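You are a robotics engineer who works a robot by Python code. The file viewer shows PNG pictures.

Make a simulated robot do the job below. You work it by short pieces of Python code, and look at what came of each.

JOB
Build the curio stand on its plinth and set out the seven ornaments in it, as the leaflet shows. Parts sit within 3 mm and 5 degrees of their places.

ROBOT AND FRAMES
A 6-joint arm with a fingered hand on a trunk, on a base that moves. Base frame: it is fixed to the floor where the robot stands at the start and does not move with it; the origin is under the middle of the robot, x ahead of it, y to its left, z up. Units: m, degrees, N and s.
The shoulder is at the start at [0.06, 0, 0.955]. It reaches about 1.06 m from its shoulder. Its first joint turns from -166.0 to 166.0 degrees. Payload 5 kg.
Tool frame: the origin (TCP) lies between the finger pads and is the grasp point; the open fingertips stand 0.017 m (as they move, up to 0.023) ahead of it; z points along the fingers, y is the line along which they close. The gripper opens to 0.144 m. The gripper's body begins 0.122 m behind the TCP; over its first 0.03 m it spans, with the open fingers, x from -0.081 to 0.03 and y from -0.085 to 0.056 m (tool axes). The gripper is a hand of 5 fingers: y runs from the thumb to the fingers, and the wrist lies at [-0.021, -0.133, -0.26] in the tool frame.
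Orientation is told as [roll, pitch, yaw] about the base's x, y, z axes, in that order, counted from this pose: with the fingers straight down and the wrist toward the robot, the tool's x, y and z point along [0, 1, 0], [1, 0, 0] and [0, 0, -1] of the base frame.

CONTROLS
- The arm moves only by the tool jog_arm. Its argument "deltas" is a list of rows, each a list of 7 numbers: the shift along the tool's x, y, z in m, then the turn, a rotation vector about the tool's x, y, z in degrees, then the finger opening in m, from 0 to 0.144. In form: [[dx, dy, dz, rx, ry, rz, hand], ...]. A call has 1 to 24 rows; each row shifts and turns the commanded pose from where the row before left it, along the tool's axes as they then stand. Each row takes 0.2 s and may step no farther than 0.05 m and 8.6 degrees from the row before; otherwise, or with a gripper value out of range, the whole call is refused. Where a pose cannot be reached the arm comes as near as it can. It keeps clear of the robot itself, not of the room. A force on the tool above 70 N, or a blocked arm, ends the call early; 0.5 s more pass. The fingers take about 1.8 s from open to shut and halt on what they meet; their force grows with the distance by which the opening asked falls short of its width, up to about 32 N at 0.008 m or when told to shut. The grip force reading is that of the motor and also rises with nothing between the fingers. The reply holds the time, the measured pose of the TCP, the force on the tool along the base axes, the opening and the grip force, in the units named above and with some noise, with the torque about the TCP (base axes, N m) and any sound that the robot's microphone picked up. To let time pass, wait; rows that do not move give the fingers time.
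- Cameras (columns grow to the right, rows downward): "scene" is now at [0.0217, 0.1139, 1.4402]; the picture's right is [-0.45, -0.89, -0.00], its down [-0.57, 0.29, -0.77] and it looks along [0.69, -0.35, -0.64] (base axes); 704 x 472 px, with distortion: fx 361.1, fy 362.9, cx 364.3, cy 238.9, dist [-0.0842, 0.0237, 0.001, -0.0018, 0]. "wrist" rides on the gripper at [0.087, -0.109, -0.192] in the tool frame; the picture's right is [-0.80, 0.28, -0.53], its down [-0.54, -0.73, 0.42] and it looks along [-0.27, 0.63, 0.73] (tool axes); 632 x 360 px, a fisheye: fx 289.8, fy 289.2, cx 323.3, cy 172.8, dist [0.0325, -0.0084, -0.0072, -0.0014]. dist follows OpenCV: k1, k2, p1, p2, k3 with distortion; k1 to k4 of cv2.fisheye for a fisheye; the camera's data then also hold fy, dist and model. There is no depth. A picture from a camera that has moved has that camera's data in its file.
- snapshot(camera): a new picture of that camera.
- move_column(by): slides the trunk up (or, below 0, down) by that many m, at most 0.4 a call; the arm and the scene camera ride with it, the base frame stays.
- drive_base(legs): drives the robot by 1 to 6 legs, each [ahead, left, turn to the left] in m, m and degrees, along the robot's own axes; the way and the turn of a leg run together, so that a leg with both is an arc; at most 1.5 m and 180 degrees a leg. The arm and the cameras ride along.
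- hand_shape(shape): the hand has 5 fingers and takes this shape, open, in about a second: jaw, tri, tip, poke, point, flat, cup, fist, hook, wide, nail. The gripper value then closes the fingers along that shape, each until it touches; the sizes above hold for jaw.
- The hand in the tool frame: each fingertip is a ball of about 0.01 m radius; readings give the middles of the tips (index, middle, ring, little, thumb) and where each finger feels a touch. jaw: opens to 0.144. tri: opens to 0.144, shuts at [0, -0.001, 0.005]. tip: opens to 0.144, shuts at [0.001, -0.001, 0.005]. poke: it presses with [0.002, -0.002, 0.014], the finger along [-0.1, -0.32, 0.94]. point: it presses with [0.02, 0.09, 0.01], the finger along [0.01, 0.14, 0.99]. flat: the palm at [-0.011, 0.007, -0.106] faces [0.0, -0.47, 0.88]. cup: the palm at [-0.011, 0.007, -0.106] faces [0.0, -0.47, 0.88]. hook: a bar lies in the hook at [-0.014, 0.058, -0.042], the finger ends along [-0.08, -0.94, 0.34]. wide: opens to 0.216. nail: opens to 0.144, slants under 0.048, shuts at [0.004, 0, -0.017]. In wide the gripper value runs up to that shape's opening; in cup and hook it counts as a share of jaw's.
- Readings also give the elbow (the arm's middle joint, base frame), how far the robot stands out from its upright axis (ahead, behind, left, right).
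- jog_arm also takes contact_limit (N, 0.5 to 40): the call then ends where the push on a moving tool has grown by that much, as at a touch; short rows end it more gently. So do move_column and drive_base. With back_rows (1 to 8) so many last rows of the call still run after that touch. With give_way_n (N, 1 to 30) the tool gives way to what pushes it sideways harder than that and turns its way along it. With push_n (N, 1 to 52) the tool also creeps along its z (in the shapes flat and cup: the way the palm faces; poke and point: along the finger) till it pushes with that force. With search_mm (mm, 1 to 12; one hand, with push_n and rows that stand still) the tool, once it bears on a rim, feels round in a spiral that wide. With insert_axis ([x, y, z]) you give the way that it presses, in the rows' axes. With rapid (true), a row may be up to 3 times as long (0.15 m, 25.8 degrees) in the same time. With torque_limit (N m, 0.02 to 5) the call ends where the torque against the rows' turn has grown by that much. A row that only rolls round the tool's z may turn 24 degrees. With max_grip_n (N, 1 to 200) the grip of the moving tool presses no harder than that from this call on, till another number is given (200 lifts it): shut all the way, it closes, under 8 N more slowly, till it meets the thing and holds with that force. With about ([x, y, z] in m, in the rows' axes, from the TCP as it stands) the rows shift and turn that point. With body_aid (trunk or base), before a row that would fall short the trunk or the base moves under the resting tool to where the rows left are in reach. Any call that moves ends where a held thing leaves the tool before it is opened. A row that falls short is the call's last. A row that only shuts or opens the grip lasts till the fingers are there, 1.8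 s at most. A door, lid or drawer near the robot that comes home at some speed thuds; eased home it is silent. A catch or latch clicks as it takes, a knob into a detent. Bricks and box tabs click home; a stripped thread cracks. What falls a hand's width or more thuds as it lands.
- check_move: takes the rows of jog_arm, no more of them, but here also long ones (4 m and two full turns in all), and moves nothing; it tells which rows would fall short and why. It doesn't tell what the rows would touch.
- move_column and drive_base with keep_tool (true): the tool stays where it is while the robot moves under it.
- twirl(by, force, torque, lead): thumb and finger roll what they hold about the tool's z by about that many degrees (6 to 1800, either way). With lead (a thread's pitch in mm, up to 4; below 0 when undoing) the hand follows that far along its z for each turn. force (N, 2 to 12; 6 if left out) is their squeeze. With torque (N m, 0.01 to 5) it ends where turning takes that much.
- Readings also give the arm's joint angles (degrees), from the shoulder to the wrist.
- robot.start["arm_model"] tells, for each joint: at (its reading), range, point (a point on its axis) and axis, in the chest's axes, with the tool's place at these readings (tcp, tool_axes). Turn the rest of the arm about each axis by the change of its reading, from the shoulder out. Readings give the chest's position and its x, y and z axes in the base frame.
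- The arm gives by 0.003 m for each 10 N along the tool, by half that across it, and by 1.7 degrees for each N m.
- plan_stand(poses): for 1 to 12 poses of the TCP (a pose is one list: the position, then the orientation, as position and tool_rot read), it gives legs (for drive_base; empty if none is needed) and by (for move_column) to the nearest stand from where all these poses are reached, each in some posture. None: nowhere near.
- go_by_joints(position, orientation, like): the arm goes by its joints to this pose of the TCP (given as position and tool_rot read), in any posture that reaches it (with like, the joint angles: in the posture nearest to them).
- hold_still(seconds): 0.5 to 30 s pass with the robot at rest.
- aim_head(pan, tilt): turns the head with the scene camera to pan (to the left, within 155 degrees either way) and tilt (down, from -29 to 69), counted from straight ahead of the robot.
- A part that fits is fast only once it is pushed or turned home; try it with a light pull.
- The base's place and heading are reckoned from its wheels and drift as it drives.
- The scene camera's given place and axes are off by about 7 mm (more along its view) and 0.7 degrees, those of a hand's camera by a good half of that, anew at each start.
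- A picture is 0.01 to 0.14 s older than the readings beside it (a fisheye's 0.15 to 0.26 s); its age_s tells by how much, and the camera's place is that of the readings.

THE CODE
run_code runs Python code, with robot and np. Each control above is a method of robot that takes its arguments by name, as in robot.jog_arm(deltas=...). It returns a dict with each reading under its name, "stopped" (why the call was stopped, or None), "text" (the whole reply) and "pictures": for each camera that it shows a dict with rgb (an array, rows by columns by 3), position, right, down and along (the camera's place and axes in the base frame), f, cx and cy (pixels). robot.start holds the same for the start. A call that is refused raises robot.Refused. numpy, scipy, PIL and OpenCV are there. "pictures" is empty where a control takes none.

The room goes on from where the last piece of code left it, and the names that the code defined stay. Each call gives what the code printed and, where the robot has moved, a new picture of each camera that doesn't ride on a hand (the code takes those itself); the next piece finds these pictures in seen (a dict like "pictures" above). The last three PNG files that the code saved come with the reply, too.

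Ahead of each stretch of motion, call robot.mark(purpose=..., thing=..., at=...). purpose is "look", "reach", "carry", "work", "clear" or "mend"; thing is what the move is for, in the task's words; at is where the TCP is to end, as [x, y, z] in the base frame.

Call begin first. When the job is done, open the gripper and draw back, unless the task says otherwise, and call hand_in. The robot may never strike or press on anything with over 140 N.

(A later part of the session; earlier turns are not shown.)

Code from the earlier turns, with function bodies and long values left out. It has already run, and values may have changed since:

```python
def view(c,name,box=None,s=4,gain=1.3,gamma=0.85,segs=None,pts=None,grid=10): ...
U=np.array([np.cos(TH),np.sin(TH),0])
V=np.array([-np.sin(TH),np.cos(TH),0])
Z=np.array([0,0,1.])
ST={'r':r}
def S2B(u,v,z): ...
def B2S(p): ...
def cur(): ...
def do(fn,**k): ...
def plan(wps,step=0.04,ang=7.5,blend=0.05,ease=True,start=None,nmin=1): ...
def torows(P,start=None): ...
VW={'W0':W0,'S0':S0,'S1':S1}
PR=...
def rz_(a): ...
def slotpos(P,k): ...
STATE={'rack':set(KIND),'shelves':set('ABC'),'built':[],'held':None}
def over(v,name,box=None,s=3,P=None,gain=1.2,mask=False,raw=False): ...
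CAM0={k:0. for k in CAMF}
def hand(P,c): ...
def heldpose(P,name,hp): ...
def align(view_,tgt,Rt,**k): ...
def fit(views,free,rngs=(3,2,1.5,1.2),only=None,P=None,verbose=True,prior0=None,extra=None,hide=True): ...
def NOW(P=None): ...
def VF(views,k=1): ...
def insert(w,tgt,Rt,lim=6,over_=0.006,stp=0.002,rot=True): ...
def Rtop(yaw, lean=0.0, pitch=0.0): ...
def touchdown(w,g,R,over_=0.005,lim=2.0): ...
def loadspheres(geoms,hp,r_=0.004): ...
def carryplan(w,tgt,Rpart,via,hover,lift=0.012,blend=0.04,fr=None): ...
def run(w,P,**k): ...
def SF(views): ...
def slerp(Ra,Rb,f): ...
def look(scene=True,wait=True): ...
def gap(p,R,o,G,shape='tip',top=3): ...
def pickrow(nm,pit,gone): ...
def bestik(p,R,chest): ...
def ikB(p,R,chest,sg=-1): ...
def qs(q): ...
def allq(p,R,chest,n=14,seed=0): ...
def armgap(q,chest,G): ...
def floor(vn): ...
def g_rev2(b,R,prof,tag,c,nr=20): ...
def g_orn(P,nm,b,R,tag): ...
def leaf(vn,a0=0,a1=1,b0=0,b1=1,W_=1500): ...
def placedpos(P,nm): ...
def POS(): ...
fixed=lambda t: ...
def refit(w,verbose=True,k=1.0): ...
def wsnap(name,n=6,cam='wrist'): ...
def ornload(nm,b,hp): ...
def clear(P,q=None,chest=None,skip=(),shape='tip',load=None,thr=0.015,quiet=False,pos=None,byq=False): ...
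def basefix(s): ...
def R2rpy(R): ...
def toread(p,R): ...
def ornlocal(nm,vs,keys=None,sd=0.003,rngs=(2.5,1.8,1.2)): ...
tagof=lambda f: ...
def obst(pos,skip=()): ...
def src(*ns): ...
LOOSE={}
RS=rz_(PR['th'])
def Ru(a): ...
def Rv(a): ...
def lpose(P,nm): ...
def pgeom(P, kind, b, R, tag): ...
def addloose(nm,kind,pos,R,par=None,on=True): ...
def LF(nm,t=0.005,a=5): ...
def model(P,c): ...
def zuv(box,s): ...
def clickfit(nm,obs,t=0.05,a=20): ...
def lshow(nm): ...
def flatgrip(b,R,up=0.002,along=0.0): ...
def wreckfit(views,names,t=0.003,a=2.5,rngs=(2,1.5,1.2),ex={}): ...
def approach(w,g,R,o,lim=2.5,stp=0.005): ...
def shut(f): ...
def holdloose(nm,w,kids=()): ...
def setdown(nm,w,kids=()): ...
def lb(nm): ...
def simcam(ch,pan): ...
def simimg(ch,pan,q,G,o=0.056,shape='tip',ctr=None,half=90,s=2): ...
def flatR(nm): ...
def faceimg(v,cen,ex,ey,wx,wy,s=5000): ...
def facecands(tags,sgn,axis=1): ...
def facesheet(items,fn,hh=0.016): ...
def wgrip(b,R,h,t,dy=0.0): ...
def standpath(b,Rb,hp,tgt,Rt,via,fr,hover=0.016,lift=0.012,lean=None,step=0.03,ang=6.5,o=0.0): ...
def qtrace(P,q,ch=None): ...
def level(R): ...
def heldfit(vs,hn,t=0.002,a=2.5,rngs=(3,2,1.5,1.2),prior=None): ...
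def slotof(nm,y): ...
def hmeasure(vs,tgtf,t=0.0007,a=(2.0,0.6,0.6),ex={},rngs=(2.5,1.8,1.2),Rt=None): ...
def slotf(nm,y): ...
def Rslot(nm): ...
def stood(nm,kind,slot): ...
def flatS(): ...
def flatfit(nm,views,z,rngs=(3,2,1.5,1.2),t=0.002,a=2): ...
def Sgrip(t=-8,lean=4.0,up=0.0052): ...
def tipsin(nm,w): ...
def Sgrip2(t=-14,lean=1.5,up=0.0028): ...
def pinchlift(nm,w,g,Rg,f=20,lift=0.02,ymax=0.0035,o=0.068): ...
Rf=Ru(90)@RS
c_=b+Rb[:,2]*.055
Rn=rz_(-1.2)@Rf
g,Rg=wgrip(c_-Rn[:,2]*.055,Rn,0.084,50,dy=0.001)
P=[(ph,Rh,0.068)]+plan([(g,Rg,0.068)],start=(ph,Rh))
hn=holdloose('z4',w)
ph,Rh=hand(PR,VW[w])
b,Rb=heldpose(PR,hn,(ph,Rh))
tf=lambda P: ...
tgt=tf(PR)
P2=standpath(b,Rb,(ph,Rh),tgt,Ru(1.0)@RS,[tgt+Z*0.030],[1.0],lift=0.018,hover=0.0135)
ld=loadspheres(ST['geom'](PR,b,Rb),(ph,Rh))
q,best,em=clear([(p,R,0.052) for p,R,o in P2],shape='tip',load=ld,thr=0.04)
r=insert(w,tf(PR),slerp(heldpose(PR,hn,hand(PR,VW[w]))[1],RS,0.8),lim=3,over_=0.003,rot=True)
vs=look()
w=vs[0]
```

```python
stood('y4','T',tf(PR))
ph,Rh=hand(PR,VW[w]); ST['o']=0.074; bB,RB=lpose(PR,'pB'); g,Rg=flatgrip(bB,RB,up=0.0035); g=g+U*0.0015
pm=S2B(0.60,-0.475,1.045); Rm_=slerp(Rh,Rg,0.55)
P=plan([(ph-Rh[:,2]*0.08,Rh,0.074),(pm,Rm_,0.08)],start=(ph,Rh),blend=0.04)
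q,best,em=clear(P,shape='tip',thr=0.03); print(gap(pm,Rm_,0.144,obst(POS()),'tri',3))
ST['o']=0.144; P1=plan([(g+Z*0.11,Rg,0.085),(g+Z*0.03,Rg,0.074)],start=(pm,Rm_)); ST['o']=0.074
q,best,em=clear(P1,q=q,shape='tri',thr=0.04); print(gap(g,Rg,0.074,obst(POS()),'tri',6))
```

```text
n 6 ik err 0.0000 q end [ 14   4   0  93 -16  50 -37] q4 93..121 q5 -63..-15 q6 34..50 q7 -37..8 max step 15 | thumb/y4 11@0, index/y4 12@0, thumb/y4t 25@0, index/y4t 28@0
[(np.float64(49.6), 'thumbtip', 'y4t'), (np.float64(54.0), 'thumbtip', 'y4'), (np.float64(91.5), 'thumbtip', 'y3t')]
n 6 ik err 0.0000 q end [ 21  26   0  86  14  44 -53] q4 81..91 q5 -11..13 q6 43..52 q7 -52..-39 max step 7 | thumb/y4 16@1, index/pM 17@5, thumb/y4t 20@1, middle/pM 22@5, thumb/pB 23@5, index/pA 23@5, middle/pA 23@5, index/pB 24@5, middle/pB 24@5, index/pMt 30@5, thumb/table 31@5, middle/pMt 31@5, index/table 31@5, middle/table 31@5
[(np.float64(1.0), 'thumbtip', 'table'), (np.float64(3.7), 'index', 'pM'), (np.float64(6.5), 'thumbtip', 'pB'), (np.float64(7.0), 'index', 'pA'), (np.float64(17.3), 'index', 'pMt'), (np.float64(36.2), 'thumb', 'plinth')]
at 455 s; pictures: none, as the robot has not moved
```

```python
g,Rg=flatgrip(bB,RB,up=0.0035); g=g+U*0.0005
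pm=S2B(0.672,-0.485,1.03); Rm_=slerp(Rh,Rg,0.9)
P=plan([(ph-Rh[:,2]*0.08,Rh,0.074),(S2B(0.60,-0.47,1.045),slerp(Rh,Rg,0.5),0.08),(pm,Rm_,0.09)],start=(ph,Rh),blend=0.04)
q,best,em=clear(P,shape='tip',thr=0.03); print(gap(pm,Rm_,0.144,obst(POS()),'tri',3))
ST['o']=0.144; P1=plan([(g+Z*0.10,Rg,0.075),(g+Z*0.028,Rg,0.071)],start=(pm,Rm_),step=0.025); ST['o']=0.074
q,best,em=clear([(p,R,min(0.144,o+0.03)) for p,R,o in P1[:-2]],q=q,shape='tri',thr=0.04)
assert min(v[0] for v in best.values())>0.018
r=do(robot.jog_arm,deltas=[[0]*6+[0.074]])
robot.mark(purpose='mend',thing='long shelf',at=[float(x) for x in g])
run(w,P)
do(robot.hand_shape,shape='tri'); ST['o']=0.144
run((pm,Rm_),P1)
vs=look(); w=vs[0]
wreckfit(vs+['W143','S143','S147'],['y3'],t=0.001,a=0.7); 
F={**SF(vs[1:]),**VF(vs[:1]),'pBlu':.001,'pBlv':.001,'pBrz_a':0.5,**LF('y4',0.001,0.7)}; fit(vs,F,rngs=(2,1.5,1.2),prior0=CAM0,only=fixed); lshow('y4')
over(w,'a.png',None,2,gain=1.4); over(vs[1],'b.png',(320,210,560,350),5,gain=1.6)
```

```text
n 8 ik err 0.0000 q end [ 19  20   0  74  -2  61 -47] q4 74..121 q5 -63..-2 q6 34..60 q7 -46..8 max step 15 | thumb/y4 11@0, index/y4 12@0, thumb/y4t 25@0, index/y4t 28@0
[(np.float64(45.4), 'thumbtip', 'y4'), (np.float64(49.1), 'thumbtip', 'y4t'), (np.float64(94.4), 'thumbtip', 'y3')]
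n 5 ik err 0.0000 q end [ 21  24   0  83  10  48 -52] q4 75..83 q5 0..10 q6 48..59 q7 -51..-47 max step 3 | thumb/y4 25@1, thumb/y4t 36@1
t 457.1 stop None S [ 0.5331 -0.4822  0.9487] rot [-39.6, 0.6, 5.2] F [-0.5, -0.5, 1.5] T [-0.01, 0.0, -0.02] open 0.0735 grip 0.0 q [6.2, -6.3, 0.0, 122.9, -65.4, 31.6, 11.0]
    {'mean force': [-0.1, -0.03, -0.04], "joints allow a turn about the tool's z of": [220.0, 0.0]}
t 459.2 stop None S [ 0.6695 -0.482   1.027 ] rot [-4.0, 0.7, 4.9] F [0.4, -0.1, 0.0] T [-0.03, 0.04, -0.05] open 0.0889 grip 0.0 q [18.8, 18.6, 0.0, 75.4, -2.5, 60.2, -46.4]
    {"joints allow a turn about the tool's z of": [110.0, -60.0]}
t 460.1 stop None S [ 0.6697 -0.4821  1.0265] rot [-4.2, 0.5, 4.8] F [0.3, 0.1, 0.7] T [-0.03, -0.03, 0.01] open 0.1347 grip 0.0 q [18.8, 18.4, 0.0, 75.8, -2.4, 59.7, -46.2]
t 462.1 stop None S [ 0.6773 -0.4884  0.8814] rot [0.0, 0.7, 5.1] F [-0.6, -0.4, -1.0] T [0.0, 0.02, 0.0] open 0.0703 grip 0.0 q [20.8, 24.8, 0.0, 87.2, 14.1, 43.0, -52.9]
    {"joints allow a turn about the tool's z of": [130.0, -70.0]}
W150:583/0.27 extra  
   scores [359, 359] corr [-0.3  0.8  1.1 -0.  -0.8 -0.2]
   y3 T at [ 533.6 -387.7  919.6] x [ 1.    -0.005  0.004] y [0.005 1.    0.002] z [-0.004 -0.002  1.   ]
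W150:577/0.26 S150:855/0.21 extra  pBlu 677.4±0.2, pBlv -489.8±0.1, pBrz_a 0.09±0.10, y4lu 533.5±0.7, y4lv -487.6±0.5, y4lz 919.1±0.7, y4ru_a 0.18±0.43, y4rv_a -0.08±0.51, y4rz_a 0.22±0.54
   y4 T at [ 533.5 -487.6  919.1] x [1.    0.004 0.001] y [-0.004  1.     0.003] z [-0.001 -0.003  1.   ]
at 463 s; pictures: scene, a.png, b.png
```

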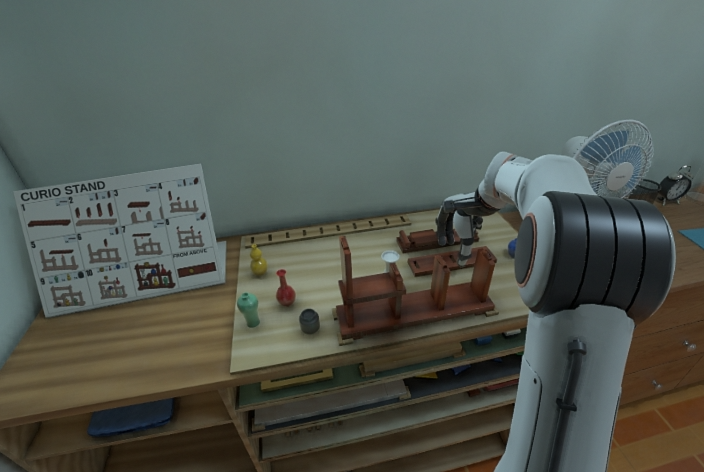

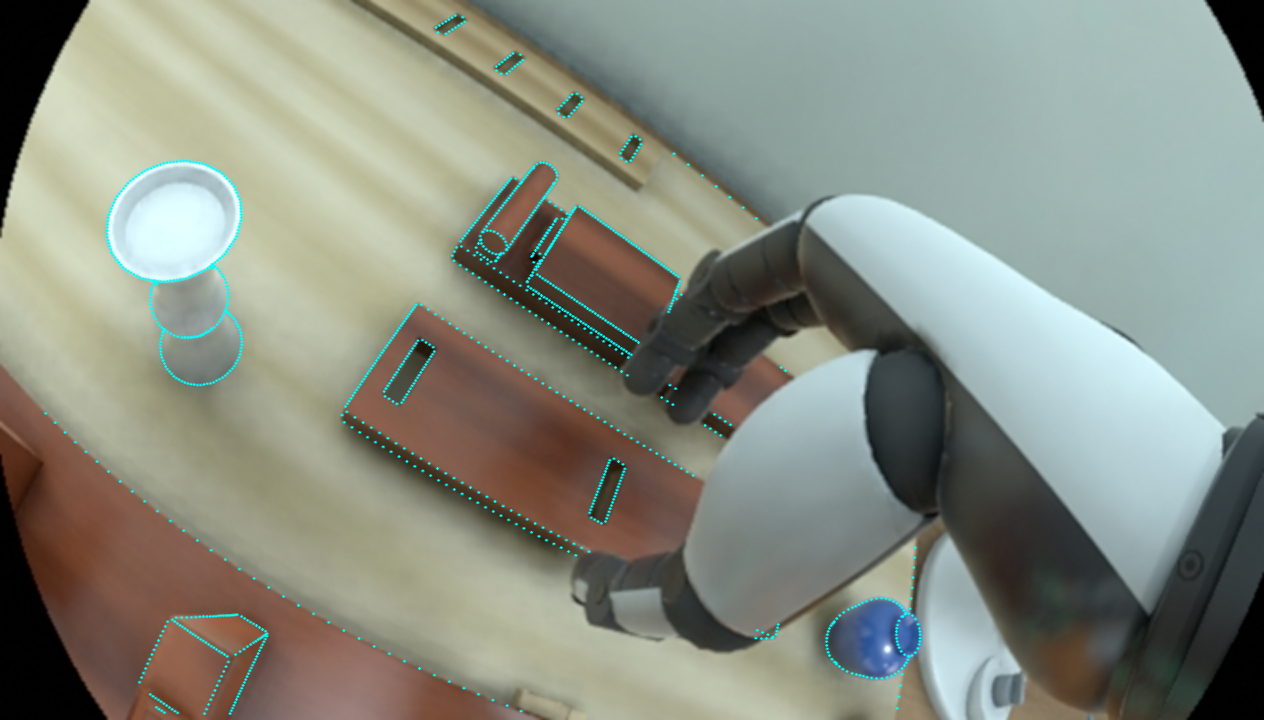

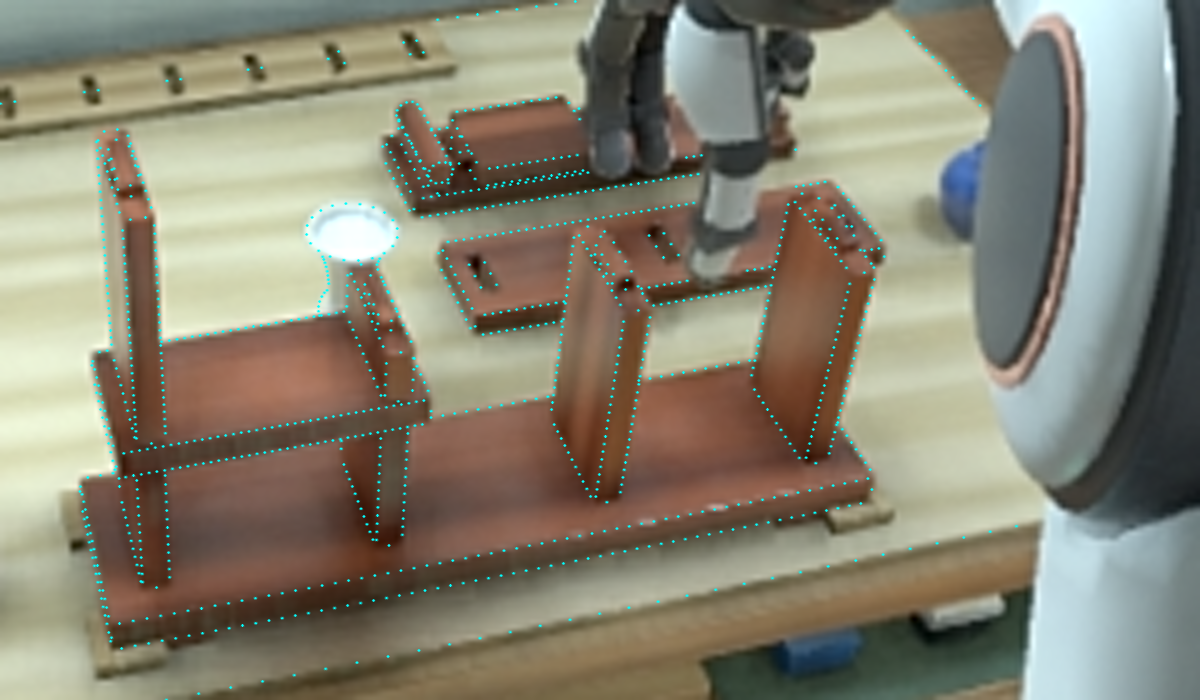

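```python
bB,RB=lpose(PR,'pB'); g,Rg=flatgrip(bB,RB,up=0.0035); g=g+U*0.0005
w=touchdown(w,g,Rg,over_=0.003,lim=2.0)
r=shut(20); assert 0.05<r['opening']<0.057; hn=holdloose('pB',w)
def toptenon(P,nm):
    b,R=lpose(P,nm); return b+R[:,2]*P['h'+LOOSE[nm]['kind']]/2
def shelff(ups,zt):
    def f(P): x=np.mean([toptenon(P,n) for n in ups],0); x[2]=zt; return x
    return f
def shelfR(ups):
    d=toptenon(PR,ups[0])-toptenon(PR,ups[-1]); return rz_(np.degrees(np.arctan2(d[1],d[0]))-90)
UB=['yS','y3','y4']; tf=shelff(UB,0.9878); tgt=tf(PR); print(B2S(tgt),[np.round(B2S(toptenon(PR,n))*1e3,1) for n in UB])
ph,Rh=hand(PR,VW[w]); b,Rb=heldpose(PR,hn,(ph,Rh))
P=carryplan(w,tgt,shelfR(UB),[b+Z*0.175,tgt+Z*0.048],0.016,lift=0.012,blend=0.035)
ld=loadspheres(ST['geom'](PR,b,Rb),(ph,Rh))
q,best,em=clear([(p,R,0.056) for p,R,o in P],shape='tri',load=ld,thr=0.03)
```

```text
t 465.0 stop stopped in row 9: the force on the tool changed by as much as was asked; the commanded pose now lies on the row's line, as far along as the tool got S [ 0.6772 -0.4881  0.8554] rot [-0.5, 0.4, 5.1] F [0.3, -0.6, 0.1] T [0.0, 0.0, -0.01] open 0.0712 grip 0.1 q [20.6, 25.8, 0.0, 89.6, 17.1, 38.8, -54.2]
    {'touch': [None, [-0.0189, 0.044, 0.0171], None, None, None], "joints allow a turn about the tool's z of": [10.0, -80.0], 'stopped in row 9': "the force on the tool changed by as much as was asked; the commanded pose now lies on the row's line, as far along as the tool got"}
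W151:553/0.29 extra  
   scores [334, 334] corr [ 0.2  0.6 -0.1  0.1 -1.  -0.6]
hand - aim [ 0.4 -0.5  0.3] [-0.47 -0.17 -0.17] [[0.0115, 0.046, 0.0061], [-0.0127, 0.045, 0.0064], [-0.0343, -0.0101, -0.0779], [-0.0505, -0.0117, -0.0884], [-0.0001, -0.0465, 0.0038]]
t 467.2 stop None S [ 0.6773 -0.488   0.8554] rot [-0.3, 0.3, 5.0] F [0.9, -0.4, -1.1] T [0.06, -0.04, -0.07] open 0.0536 grip 20.2 q [20.6, 25.8, 0.0, 89.6, 17.3, 38.8, -54.3]
    {'mean force': [0.1, -0.22, 0.27], 'touch': [[0.0127, 0.03, 0.0065], [-0.0114, 0.0294, 0.0059], None, None, [-0.0003, -0.0307, 0.0043]], "joints allow a turn about the tool's z of": [10.0, -80.0]}
   tips [[0.0126, 0.0359, 0.0064], [-0.0124, 0.0354, 0.0061], [-0.0348, -0.0105, -0.0879], [-0.0512, -0.0103, -0.0968], [-0.0005, -0.0392, 0.0037]] [('touch', [[0.0127, 0.03, 0.0065], [-0.0114, 0.0294, 0.0059], None, None, [-0.0003, -0.0307, 0.0043]])]
[ 0.5331 -0.388   0.9878] [array([ 532.4, -288.4,  974.4]), array([ 533.4, -387.9,  974.6]), array([ 533.4, -487.8,  974.1])]
n 12 ik err 0.0000 q end [ 16  -7   0 109   4  52 -44] q4 74..108 q5 1..16 q6 39..62 q7 -53..-43 max step 8 | load/table 4@0, thumb/table 5@0, index/table 5@0, middle/table 6@0, index/pM 11@0, load/ySt 12@11, load/y4t 12@11, load/y3t 15@11, index/pA 15@0, middle/pA 16@0, load/y3 16@11, load/yS 16@11, load/y4 16@11, middle/pM 18@0, thumb/y3 19@11, index/y3 19@11, middle/y3 20@11, thumb/y3t 24@11, index/y3t 24@11, index/pMt 24@0, middle/y3t 25@11, middle/pMt 27@0
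at 467 s; pictures: scene
```

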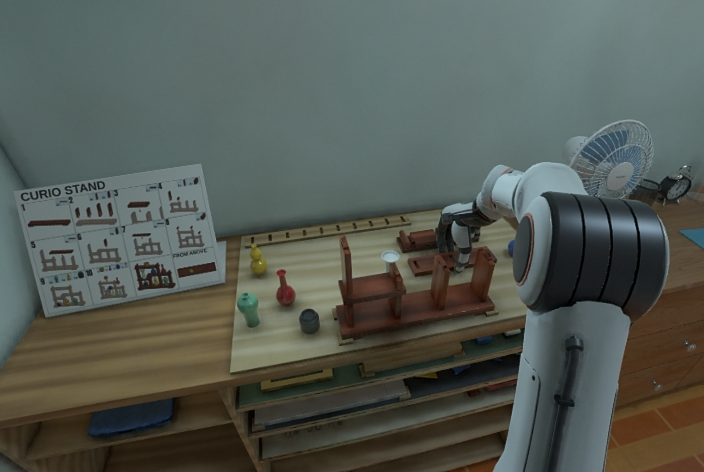

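```python
robot.mark(purpose='mend',thing='long shelf onto its uprights',at=[float(x) for x in P[-1][0]-Z*0.016])
run(w,P)
vs=look(); w=vs[0]
def upfree(ups,t=0.0004): return {n+k:(t if k[0]=='l' else 0.25) for n in ups for k in ('lu','lv','ru_a','rv_a')}
f0=hmeasure(vs,tf,t=0.0012,a=(1,1,1),ex=upfree(UB),Rt=shelfR(UB))
over(w,'a.png',(120,100,400,330),4,gain=1.5); over(vs[1],'b.png',(370,215,530,325),7,gain=1.6,mask=True)
```

```text
t 470.1 stop None S [ 0.5334 -0.3883  1.0065] rot [-0.4, 0.5, 5.4] F [-0.6, -0.4, -1.2] T [-0.02, -0.06, -0.02] open 0.053 grip 19.5 q [16.7, -7.0, 0.0, 108.7, 4.0, 52.3, -44.7]
    {'touch': [[0.0118, 0.0291, 0.0062], [-0.0128, 0.0288, 0.0054], None, None, [0.0002, -0.0301, 0.004]], "joints allow a turn about the tool's z of": [150.0, -100.0]}
W152:846/0.34 extra  
   scores [532, 532] corr [-0.1  2.1  0.6 -0.3 -1.4  0.2]
W152:1037/0.36 S152:908/0.21 extra  g11x -0.5±0.2, g11y -0.1±0.1, g11z 0.3±0.2, g11u_a 0.23±0.16, g11v_a 0.20±0.35, g11z_a -0.04±0.10, ySlu 532.3±0.2, ySlv -288.7±0.2, ySru_a -0.20±0.24, ySrv_a -0.10±0.23, y3lu 533.5±0.2, y3lv -387.6±0.2, y3ru_a 0.05±0.20, y3rv_a -0.11±0.17, y4lu 533.5±0.3, y4lv -487.6±0.3, y4ru_a 0.11±0.22, y4rv_a -0.05±0.23
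  foot - slot mm [-0.5  -2.08 16.54] ± [0.23 0.19 0.25] deg [0.24 0.39 0.12]
at 471 s; pictures: scene, a.png, b.png
```

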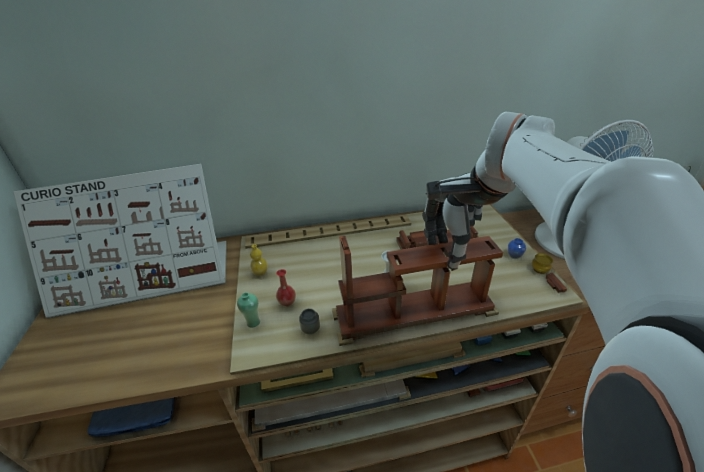

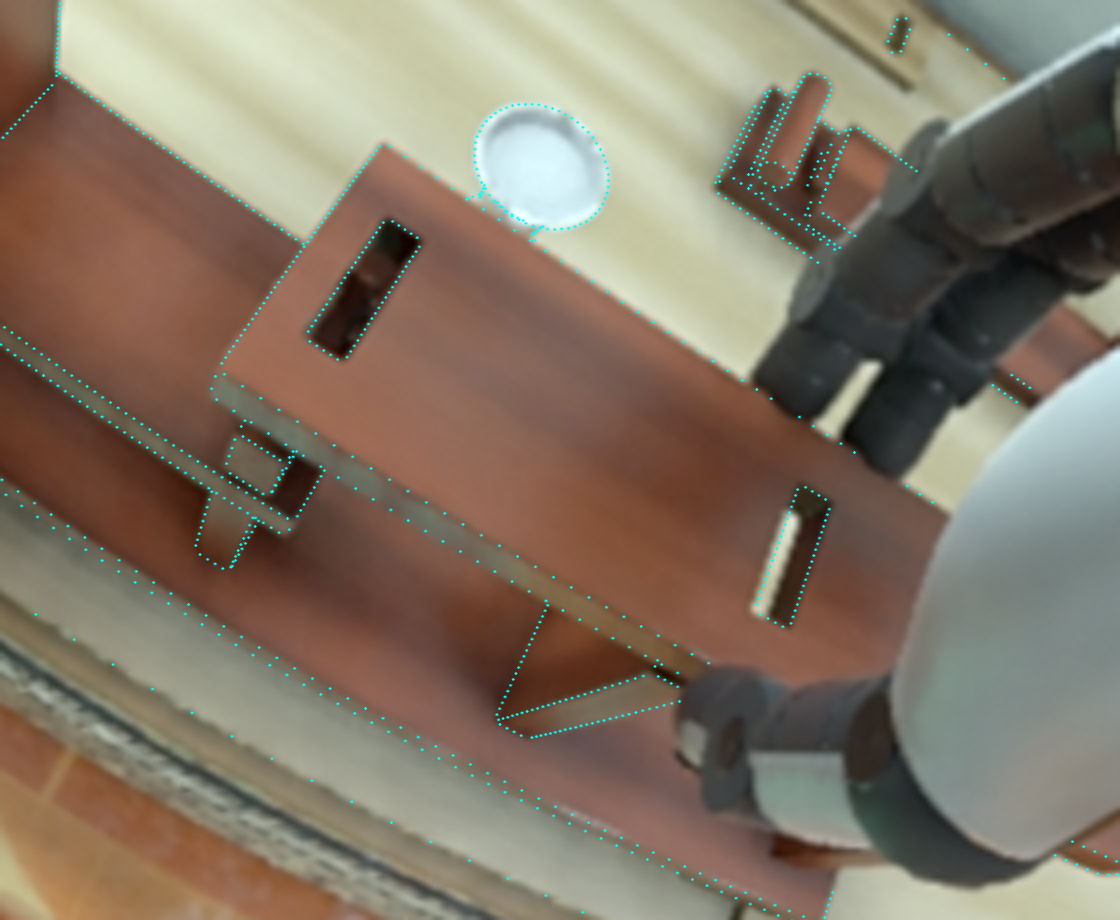

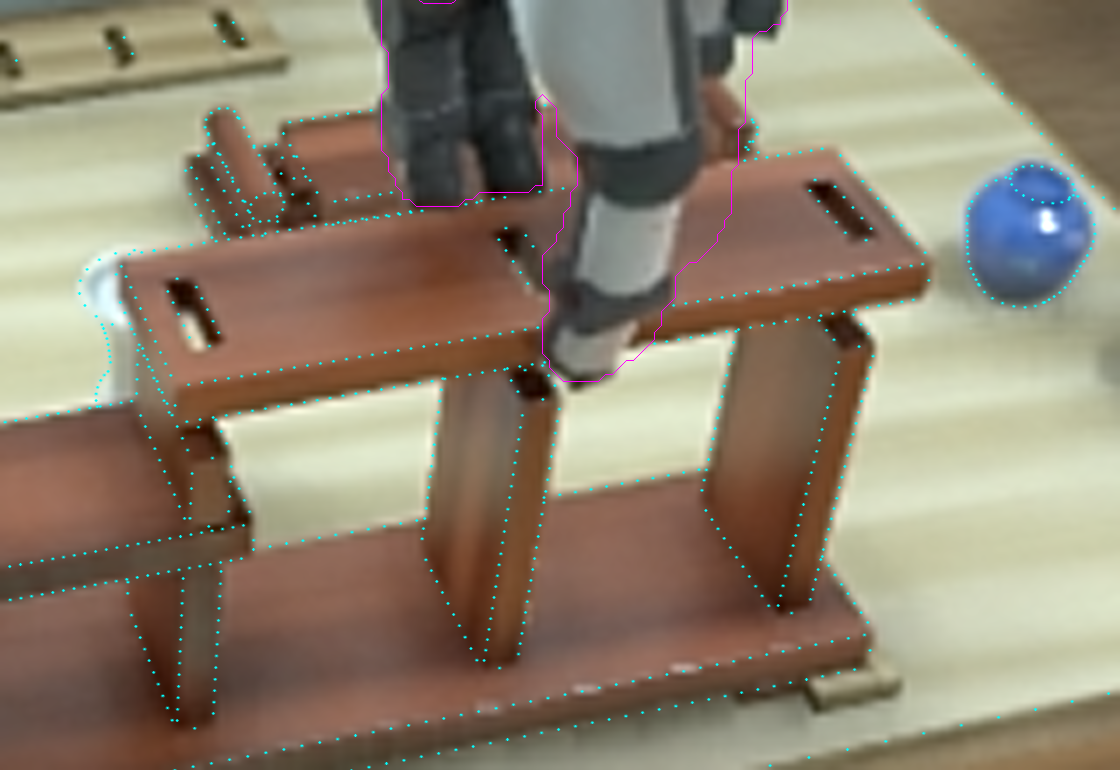

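```python
align(w,tf(PR)+Z*0.009-V*0.00015,shelfR(UB),nmin=3)
v1=list(vs); vs=look(); w=vs[0]
f0=hmeasure(v1+vs,tf,t=0.0005,a=(0.4,0.4,0.4),ex=upfree(UB,0.0003),Rt=shelfR(UB))
print([np.round(B2S(toptenon(PR,n))*1e3,1) for n in UB])
```

```text
t 471.6 stop None S [ 0.532  -0.3861  1.0001] rot [-0.3, 0.1, 5.4] F [-0.8, 0.3, -1.8] T [-0.02, 0.03, 0.02] open 0.053 grip 20.0 q [16.4, -7.2, 0.0, 110.1, 4.9, 50.6, -44.5]
    {'touch': [[0.0121, 0.0293, 0.0059], [-0.0127, 0.0284, 0.0056], None, None, [0.0006, -0.0307, 0.0035]], "joints allow a turn about the tool's z of": [150.0, -100.0]}
    err mm [-1.5  0.3  1.3] deg [ 0.34 -0.01  0.06]
W153:854/0.36 extra  
   scores [533, 533] corr [-0.8  2.2  1.4  0.2 -2.  -0.1]
W152:1037/0.34 S152:908/0.21 W153:1050/0.35 S153:902/0.22 extra  g11x -0.6±0.1, g11y -0.1±0.1, g11z 0.5±0.2, g11u_a 0.25±0.10, g11v_a 0.25±0.22, g11z_a -0.02±0.07, ySlu 532.3±0.1, ySlv -288.7±0.1, ySru_a -0.21±0.24, ySrv_a -0.22±0.22, y3lu 533.4±0.2, y3lv -387.6±0.2, y3ru_a 0.00±0.18, y3rv_a -0.05±0.15, y4lu 533.5±0.2, y4lv -487.6±0.2, y4ru_a 0.05±0.20, y4rv_a -0.06±0.21
  foot - slot mm [-0.22  0.4   9.7 ] ± [0.17 0.15 0.17] deg [0.22 0.02 0.09]
[array([ 532.2, -288.6,  974.4]), array([ 533.3, -387.6,  974.6]), array([ 533.5, -487.6,  974.1])]
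at 472 s; pictures: scene
```

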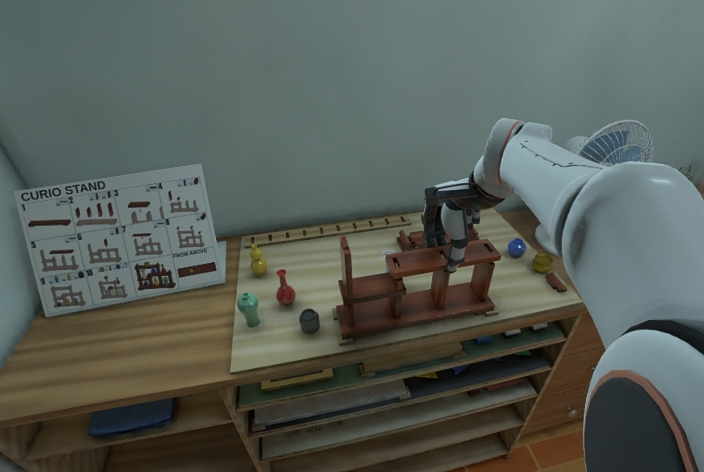

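```python
r=insert(w,tf(PR)-V*0.00015,RS,lim=3.5,over_=0.003,rot=False)
vs=look(); w=vs[0]
f0=hmeasure(vs,tf,t=0.0005,a=(1.0,0.6,0.4),ex=upfree(UB,0.0003),Rt=shelfR(UB)); print(ST['r']['mean force'],ST['r']['torque'])
over(w,'a.png',(120,100,400,330),4,gain=1.5); view(VW[vs[1]],'b.png',(330,215,530,345),6,1.6)
```

```text
t 474.5 stop stopped in row 8: the force on the tool changed by as much as was asked; the commanded pose now lies on the row's line, as far along as the tool got S [ 0.5341 -0.3873  0.9895] rot [-0.3, 0.1, 5.4] F [-1.0, 0.3, 0.4] T [0.02, -0.02, -0.01] open 0.0529 grip 20.2 q [16.5, -6.9, 0.0, 111.0, 5.8, 49.2, -44.8]
    {'touch': [[0.0117, 0.0284, 0.0067], [-0.0133, 0.0289, 0.0061], None, None, [0.0003, -0.0305, 0.004]], "joints allow a turn about the tool's z of": [150.0, -100.0], 'stopped in row 8': "the force on the tool changed by as much as was asked; the commanded pose now lies on the row's line, as far along as the tool got"}
    moved [  2.2  -1.2 -10.5] to go was 9.7
W154:847/0.37 extra  
   scores [524, 524] corr [ 0.1  1.7  0.7  0.4 -1.6 -0.9]
W154:1038/0.37 S154:884/0.23 extra  g11x -0.6±0.1, g11y -0.0±0.1, g11z 0.5±0.2, g11u_a 0.15±0.14, g11v_a 0.32±0.31, g11z_a -0.08±0.10, ySlu 532.3±0.2, ySlv -288.6±0.2, ySru_a -0.18±0.24, ySrv_a -0.22±0.25, y3lu 533.2±0.2, y3lv -387.7±0.2, y3ru_a 0.04±0.22, y3rv_a -0.05±0.21, y4lu 533.5±0.2, y4lv -487.6±0.2, y4ru_a 0.04±0.23, y4rv_a -0.12±0.22
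  foot - slot mm [ 0.17 -0.13  0.65] ± [0.22 0.19 0.21] deg [ 0.12  0.12 -0.01]
[-0.52, -0.15, -0.54] [0.0, 0.01, 0.0]
at 475 s; pictures: scene, a.png, b.png
```

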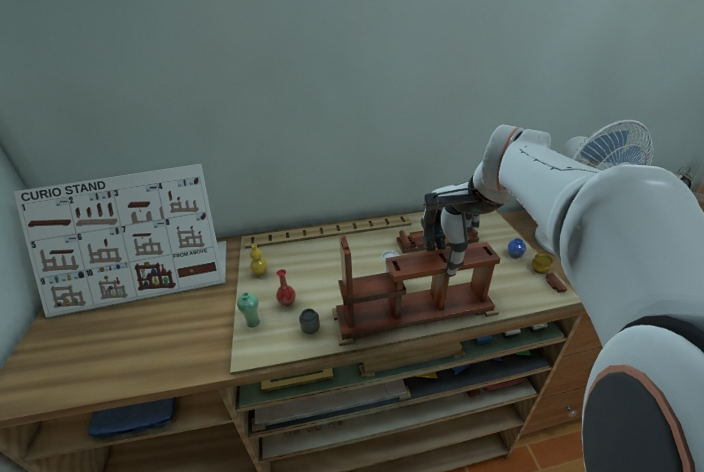

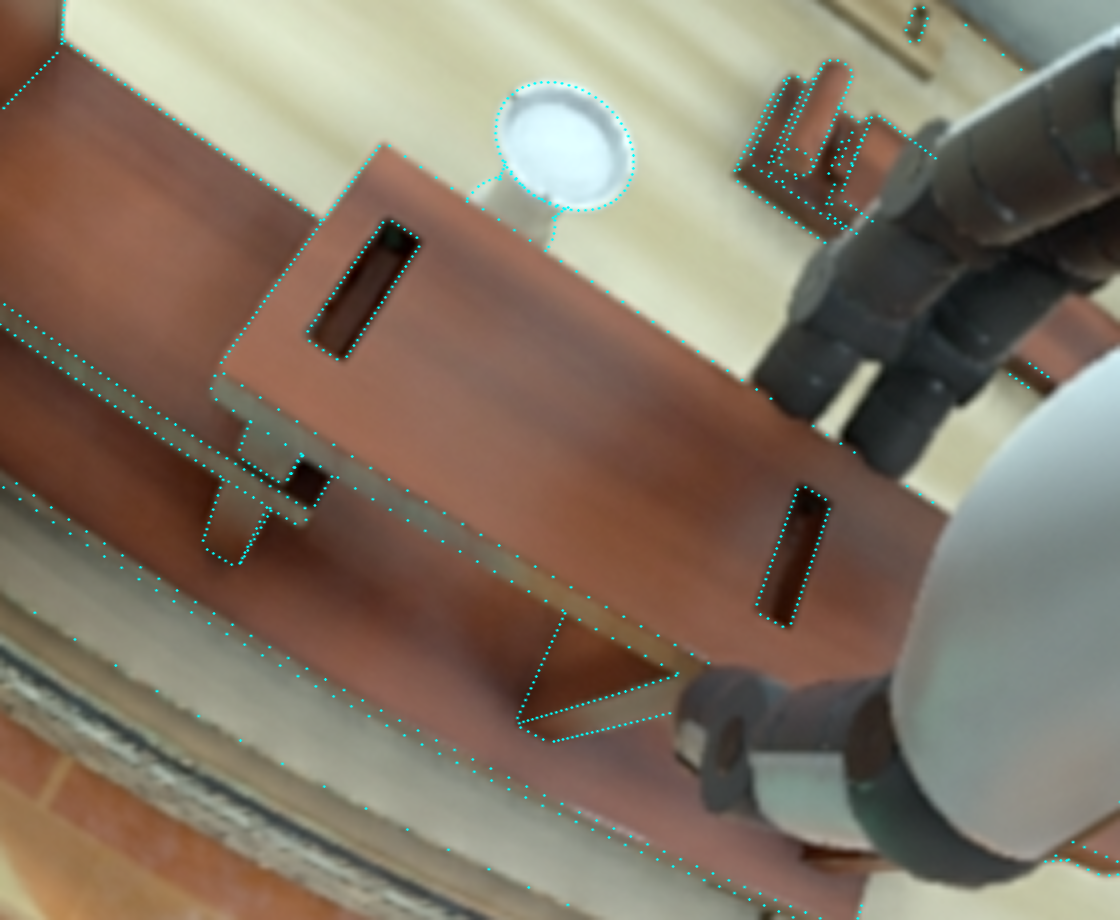

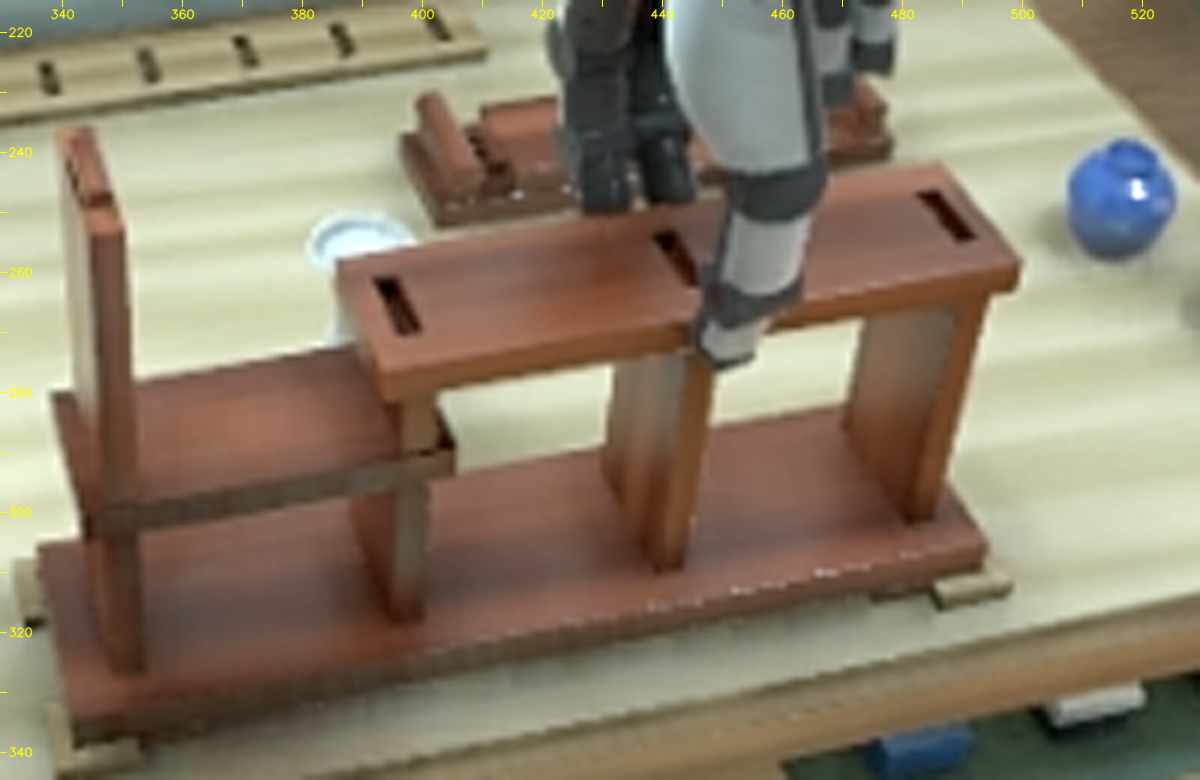

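```python
b,Rb=heldpose(PR,hn,hand(PR,VW[w])); STATE['held']=None
addloose('yB','B',B2S(b)*[1,1,0]+[0,0,0.988],rz_(np.degrees(np.arctan2(Rb[1,0],Rb[0,0]))))
def Kgrip(nm,z0,du=-0.002,lean=0.8):
    b,R=lpose(PR,nm); yaw=np.degrees(np.arctan2(R[1,2],R[0,2])); Rh=Rtop(yaw,lean); c=b+R[:,2]*0.008+R[:,0]*du; c[2]=z0+0.0172
    return c+Rh[:,1]*0.001,Rh
g,Rg=Kgrip('wK4',PR['zm']); print(B2S(g),gap(g,Rg,0.042,obst(POS()),'tri',6))
ph,Rh=hand(PR,VW[w]); ST['o']=0.074
P=plan([(ph+Z*0.055,Rh,0.074),(S2B(0.53,-0.66,1.03),slerp(Rh,Rg,0.6),0.055),(g+Z*0.10,Rg,0.042),(g+Z*0.035,Rg,0.042)],start=(ph,Rh),blend=0.04)
q,best,em=clear(P,shape='tri',thr=0.03); print(np.round(qtrace(P,ST['r']['joint angles'])).astype(int).T)
q=qtrace([(g,Rg,0)],q)[-1]; g2=S2B(0.531,-0.447,0.988+0.0172)
P2=plan([(g+Z*0.19,Rg,0.026),(g2+Z*0.04,None,0.026),(g2,None,0.026)],start=(g,Rg)); clear(P2,q=q,shape='tri',thr=0.03,skip=('wK4','wK4i','wK4b'));
```

```text
[ 0.5347 -0.7045  0.8571] [(np.float64(-0.1), 'thumbtip', 'table'), (np.float64(8.3), 'thumbtip', 'wK4b'), (np.float64(10.7), 'indextip', 'wK4i'), (np.float64(12.9), 'thumbtip', 'wK4'), (np.float64(27.5), 'indextip', 'gold'), (np.float64(86.4), 'wrist', 'yB')]
n 16 ik err 0.0000 q end [ 27  25   0  86 -58  64  62] q4 81..108 q5 -57..4 q6 52..69 q7 -44..61 max step 9 | thumb/yB 15@0, index/yB 16@0, middle/yB 16@0, thumb/y3 26@0, index/y3 28@0, middle/y3 28@0, index/gold 30@15, thumb/wK4b 30@15
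[[ 17  18  20  22  24  26  28  29  30  30  29  28  28  27  27  27]
 [ -6  -7  -6  -4  -2   0   3   6   9  11  13  16  19  22  25  25]
 [  0   0   0   0   0   0   0   0   0   0   0   0   0   0   0   0]
 [108 104 103 102 100  98  95  92  89  88  86  85  83  82  84  86]
 [  4   0  -3  -6 -10 -15 -19 -24 -30 -36 -42 -48 -52 -56 -57 -58]
 [ 52  57  55  54  53  52  53  54  55  57  59  62  66  69  66  64]
 [-45 -42 -35 -28 -21 -13  -6   2  10  20  29  38  46  53  59  62]]
n 13 ik err 0.0000 q end [  1   7   0  94 -67  94  66] q4 71..94 q5 -67..-57 q6 62..97 q7 44..65 max step 5 | thumb/yB -0@12, index/yB 2@12, middle/yB 2@12, index/y4t 14@12, middle/y4t 15@12, index/y4 18@12, middle/y4 18@12, thumb/table 19@0, index/table 22@0, middle/table 22@0, thumb/y3t 25@12, thumb/y3 26@12
at 475 s; pictures: none, as the robot has not moved
```

```python
P=[(ph+Z*z,Rh,0.076) for z in (0.010,0.026,0.042)]+plan([(ph+Z*0.06,Rh,0.074),(S2B(0.53,-0.66,1.04),slerp(Rh,Rg,0.6),0.055),(g+Z*0.10,Rg,0.042),(g+Z*0.035,Rg,0.042)],start=(ph+Z*0.042,Rh),blend=0.04)
r=do(robot.jog_arm,deltas=[[0]*6+[0.076]])
robot.mark(purpose='mend',thing='fallen cap',at=[float(x) for x in g])
run(w,P)
vs=look(); w=vs[0]
wreckfit(vs+['W143','S152'],['wK4'],t=0.0015,a=2); wreckfit(vs,['yB'],t=0.0007,a=0.3)
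g,Rg=Kgrip('wK4',PR['zm']); ph,Rh=hand(PR,VW[w]); print(np.round(B2S(ph-g)*1e3,1),ST['r']['fingertips'])
over(w,'a.png',None,2,gain=1.4); over(vs[1],'b.png',(330,215,600,345),5,gain=1.6)
```

```text
t 476.7 stop None S [ 0.5338 -0.3872  0.989 ] rot [-0.3, 0.1, 5.4] F [1.1, 0.0, 0.6] T [0.01, -0.04, -0.01] open 0.0752 grip 0.1 q [16.5, -6.9, 0.0, 111.2, 5.9, 49.1, -44.9]
    {'mean force': [0.08, 0.14, 0.43], "joints allow a turn about the tool's z of": [150.0, -100.0]}
t 480.8 stop None S [ 0.533  -0.7017  0.89  ] rot [0.4, -0.5, -86.5] F [-0.9, 0.3, 1.5] T [0.06, -0.02, 0.01] open 0.0421 grip 0.0 q [27.1, 24.0, 0.0, 87.7, -57.7, 63.4, 62.9]
    {"joints allow a turn about the tool's z of": [70.0, -40.0]}
W155:131/0.38 extra  
   scores [80, 80] corr [-0.3 -1.1 -0.   1.1  0.3 -1.1]
   wK4 K at [ 536.9 -695.8  845.7] x [ 1.    -0.026 -0.018] y [0.02  0.094 0.995] z [-0.024 -0.995  0.095]
   yB B at [ 533.  -388.3  988. ] x [1.    0.005 0.   ] y [-0.005  1.     0.   ] z [-0. -0.  1.]
[-1.9  0.8 34.8] [[0.0114, 0.0312, 0.0059], [-0.0126, 0.0313, 0.0052], [-0.0343, -0.0092, -0.0783], [-0.0511, -0.0123, -0.0876], [-0.0004, -0.0338, 0.0035]]
at 481 s; pictures: scene, a.png, b.png
```

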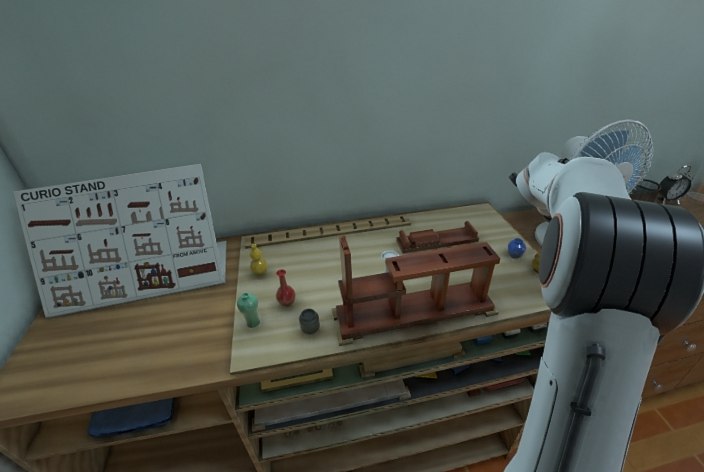

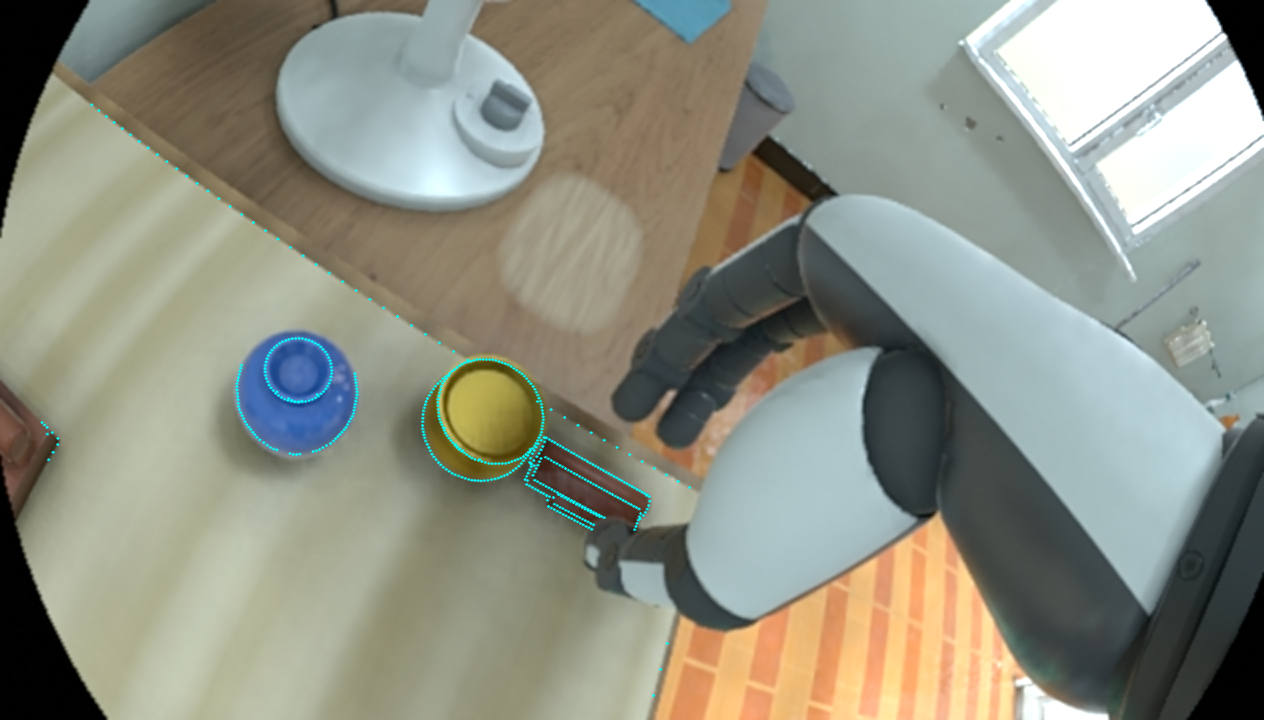

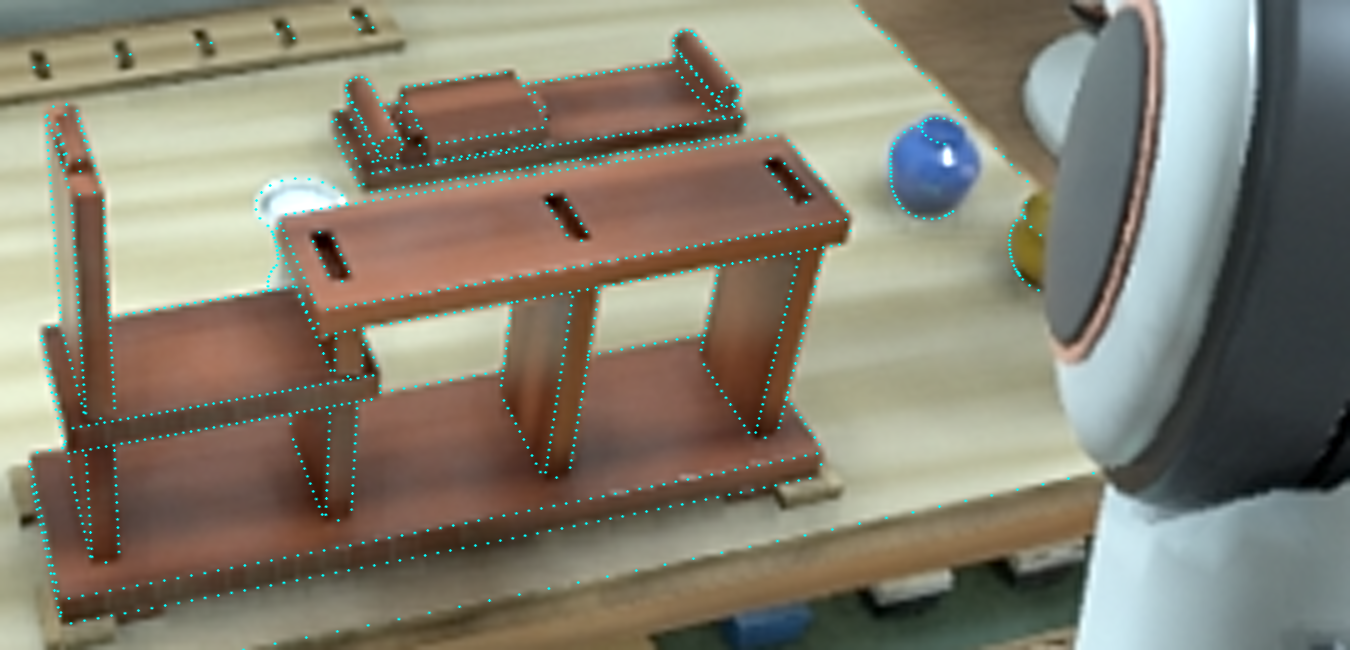

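```python
g=g+U*0.001
w=touchdown(w,g,Rg,over_=0.003,lim=2.0)
p,R=cur(); ax=[float(x) for x in R.T@-Z]
r=do(robot.jog_arm,deltas=[[0]*6+[0.042]]*2+[[0]*6+[0.0]]*2,push_n=3,insert_axis=ax,max_grip_n=4); ST['o']=0.0; print(r['fingertips'])
vs=look(scene=False); w=vs[0]; hn=holdloose('wK4',w)
p,R=cur(); r=do(robot.jog_arm,deltas=torows([(p+Z*d,R,0.) for d in (0.002,0.005)]))
vs=look(scene=False); w=vs[0]; print(ST['r']['opening'],ST['r']['touch'],ST['r']['gripper_force'],ST['r']['fingertips'])
over(w,'a.png',(240,170,380,320),7,gain=1.6,raw=False)
```

```text
t 483.7 stop stopped in row 10: the force on the tool changed by as much as was asked; the commanded pose now lies on the row's line, as far along as the tool got S [ 0.5356 -0.7033  0.8567] rot [-0.3, -0.5, -86.2] F [0.5, -0.6, 0.2] T [0.01, -0.01, -0.01] open 0.0421 grip 0.0 q [27.0, 26.5, 0.0, 88.8, -58.4, 60.8, 66.3]
    {"joints allow a turn about the tool's z of": [70.0, -40.0], 'stopped in row 10': "the force on the tool changed by as much as was asked; the commanded pose now lies on the row's line, as far along as the tool got"}
W156:127/0.31 extra  
   scores [65, 65] corr [ 0.2 -0.2 -0.1 -0.2  0.2  0. ]
hand - aim [-0.7 -0.5  1.2] [ 0.29  0.29 -0.33] [[0.0114, 0.0312, 0.0059], [-0.0126, 0.0313, 0.0052], [-0.0343, -0.0092, -0.0783], [-0.0511, -0.0123, -0.0876], [-0.0004, -0.0338, 0.0035]]
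t 486.1 stop None S [ 0.5354 -0.7037  0.8567] rot [-0.2, -0.5, -86.2] F [-0.7, 1.0, 4.0] T [0.06, -0.02, 0.03] open 0.0196 grip 3.8 q [27.1, 26.6, 0.0, 88.6, -58.3, 60.7, 66.2]
    {'mean force': [-0.1, 0.92, 3.13], 'touch': [[0.0115, 0.0106, 0.008], [-0.0131, 0.011, 0.0072], None, None, [0.0014, -0.0209, 0.0118]], "joints allow a turn about the tool's z of": [70.0, -40.0]}
[[0.0131, 0.0174, 0.0057], [-0.0119, 0.0199, 0.0046], [-0.0342, -0.0099, -0.0814], [-0.0511, -0.0121, -0.091], [-0.0004, -0.0259, 0.0056]]
W157:77/0.45 extra  
   scores [40, 41] corr [ 1.2 -0.2 -2.9 -0.3 -0.7  0.5]
t 487.6 stop None S [ 0.5336 -0.7039  0.862 ] rot [-0.3, -0.5, -86.3] F [0.6, 0.4, 1.6] T [0.02, 0.01, 0.01] open 0.017 grip 4.0 q [27.1, 26.3, 0.0, 88.3, -58.3, 61.3, 65.6]
    {'touch': [[0.0121, 0.0072, 0.01], [-0.0132, 0.0091, 0.0089], None, None, [0.0004, -0.0133, 0.0108]], "joints allow a turn about the tool's z of": [70.0, -40.0]}
W158:38/0.11 extra  
   scores [34, 34] corr [-0.7  0.1 -0.1  0.2  0.6 -0.2]
0.0159 [[0.0118, 0.0063, 0.0108], [-0.0134, 0.0085, 0.0091], None, None, [-0.0004, -0.016, 0.0125]] 3.5 [[0.0126, 0.0126, 0.0059], [-0.012, 0.0155, 0.0042], [-0.0349, -0.008, -0.088], [-0.0518, -0.0088, -0.0971], [0.0005, -0.0198, 0.0032]]
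at 488 s; pictures: scene, a.png
```

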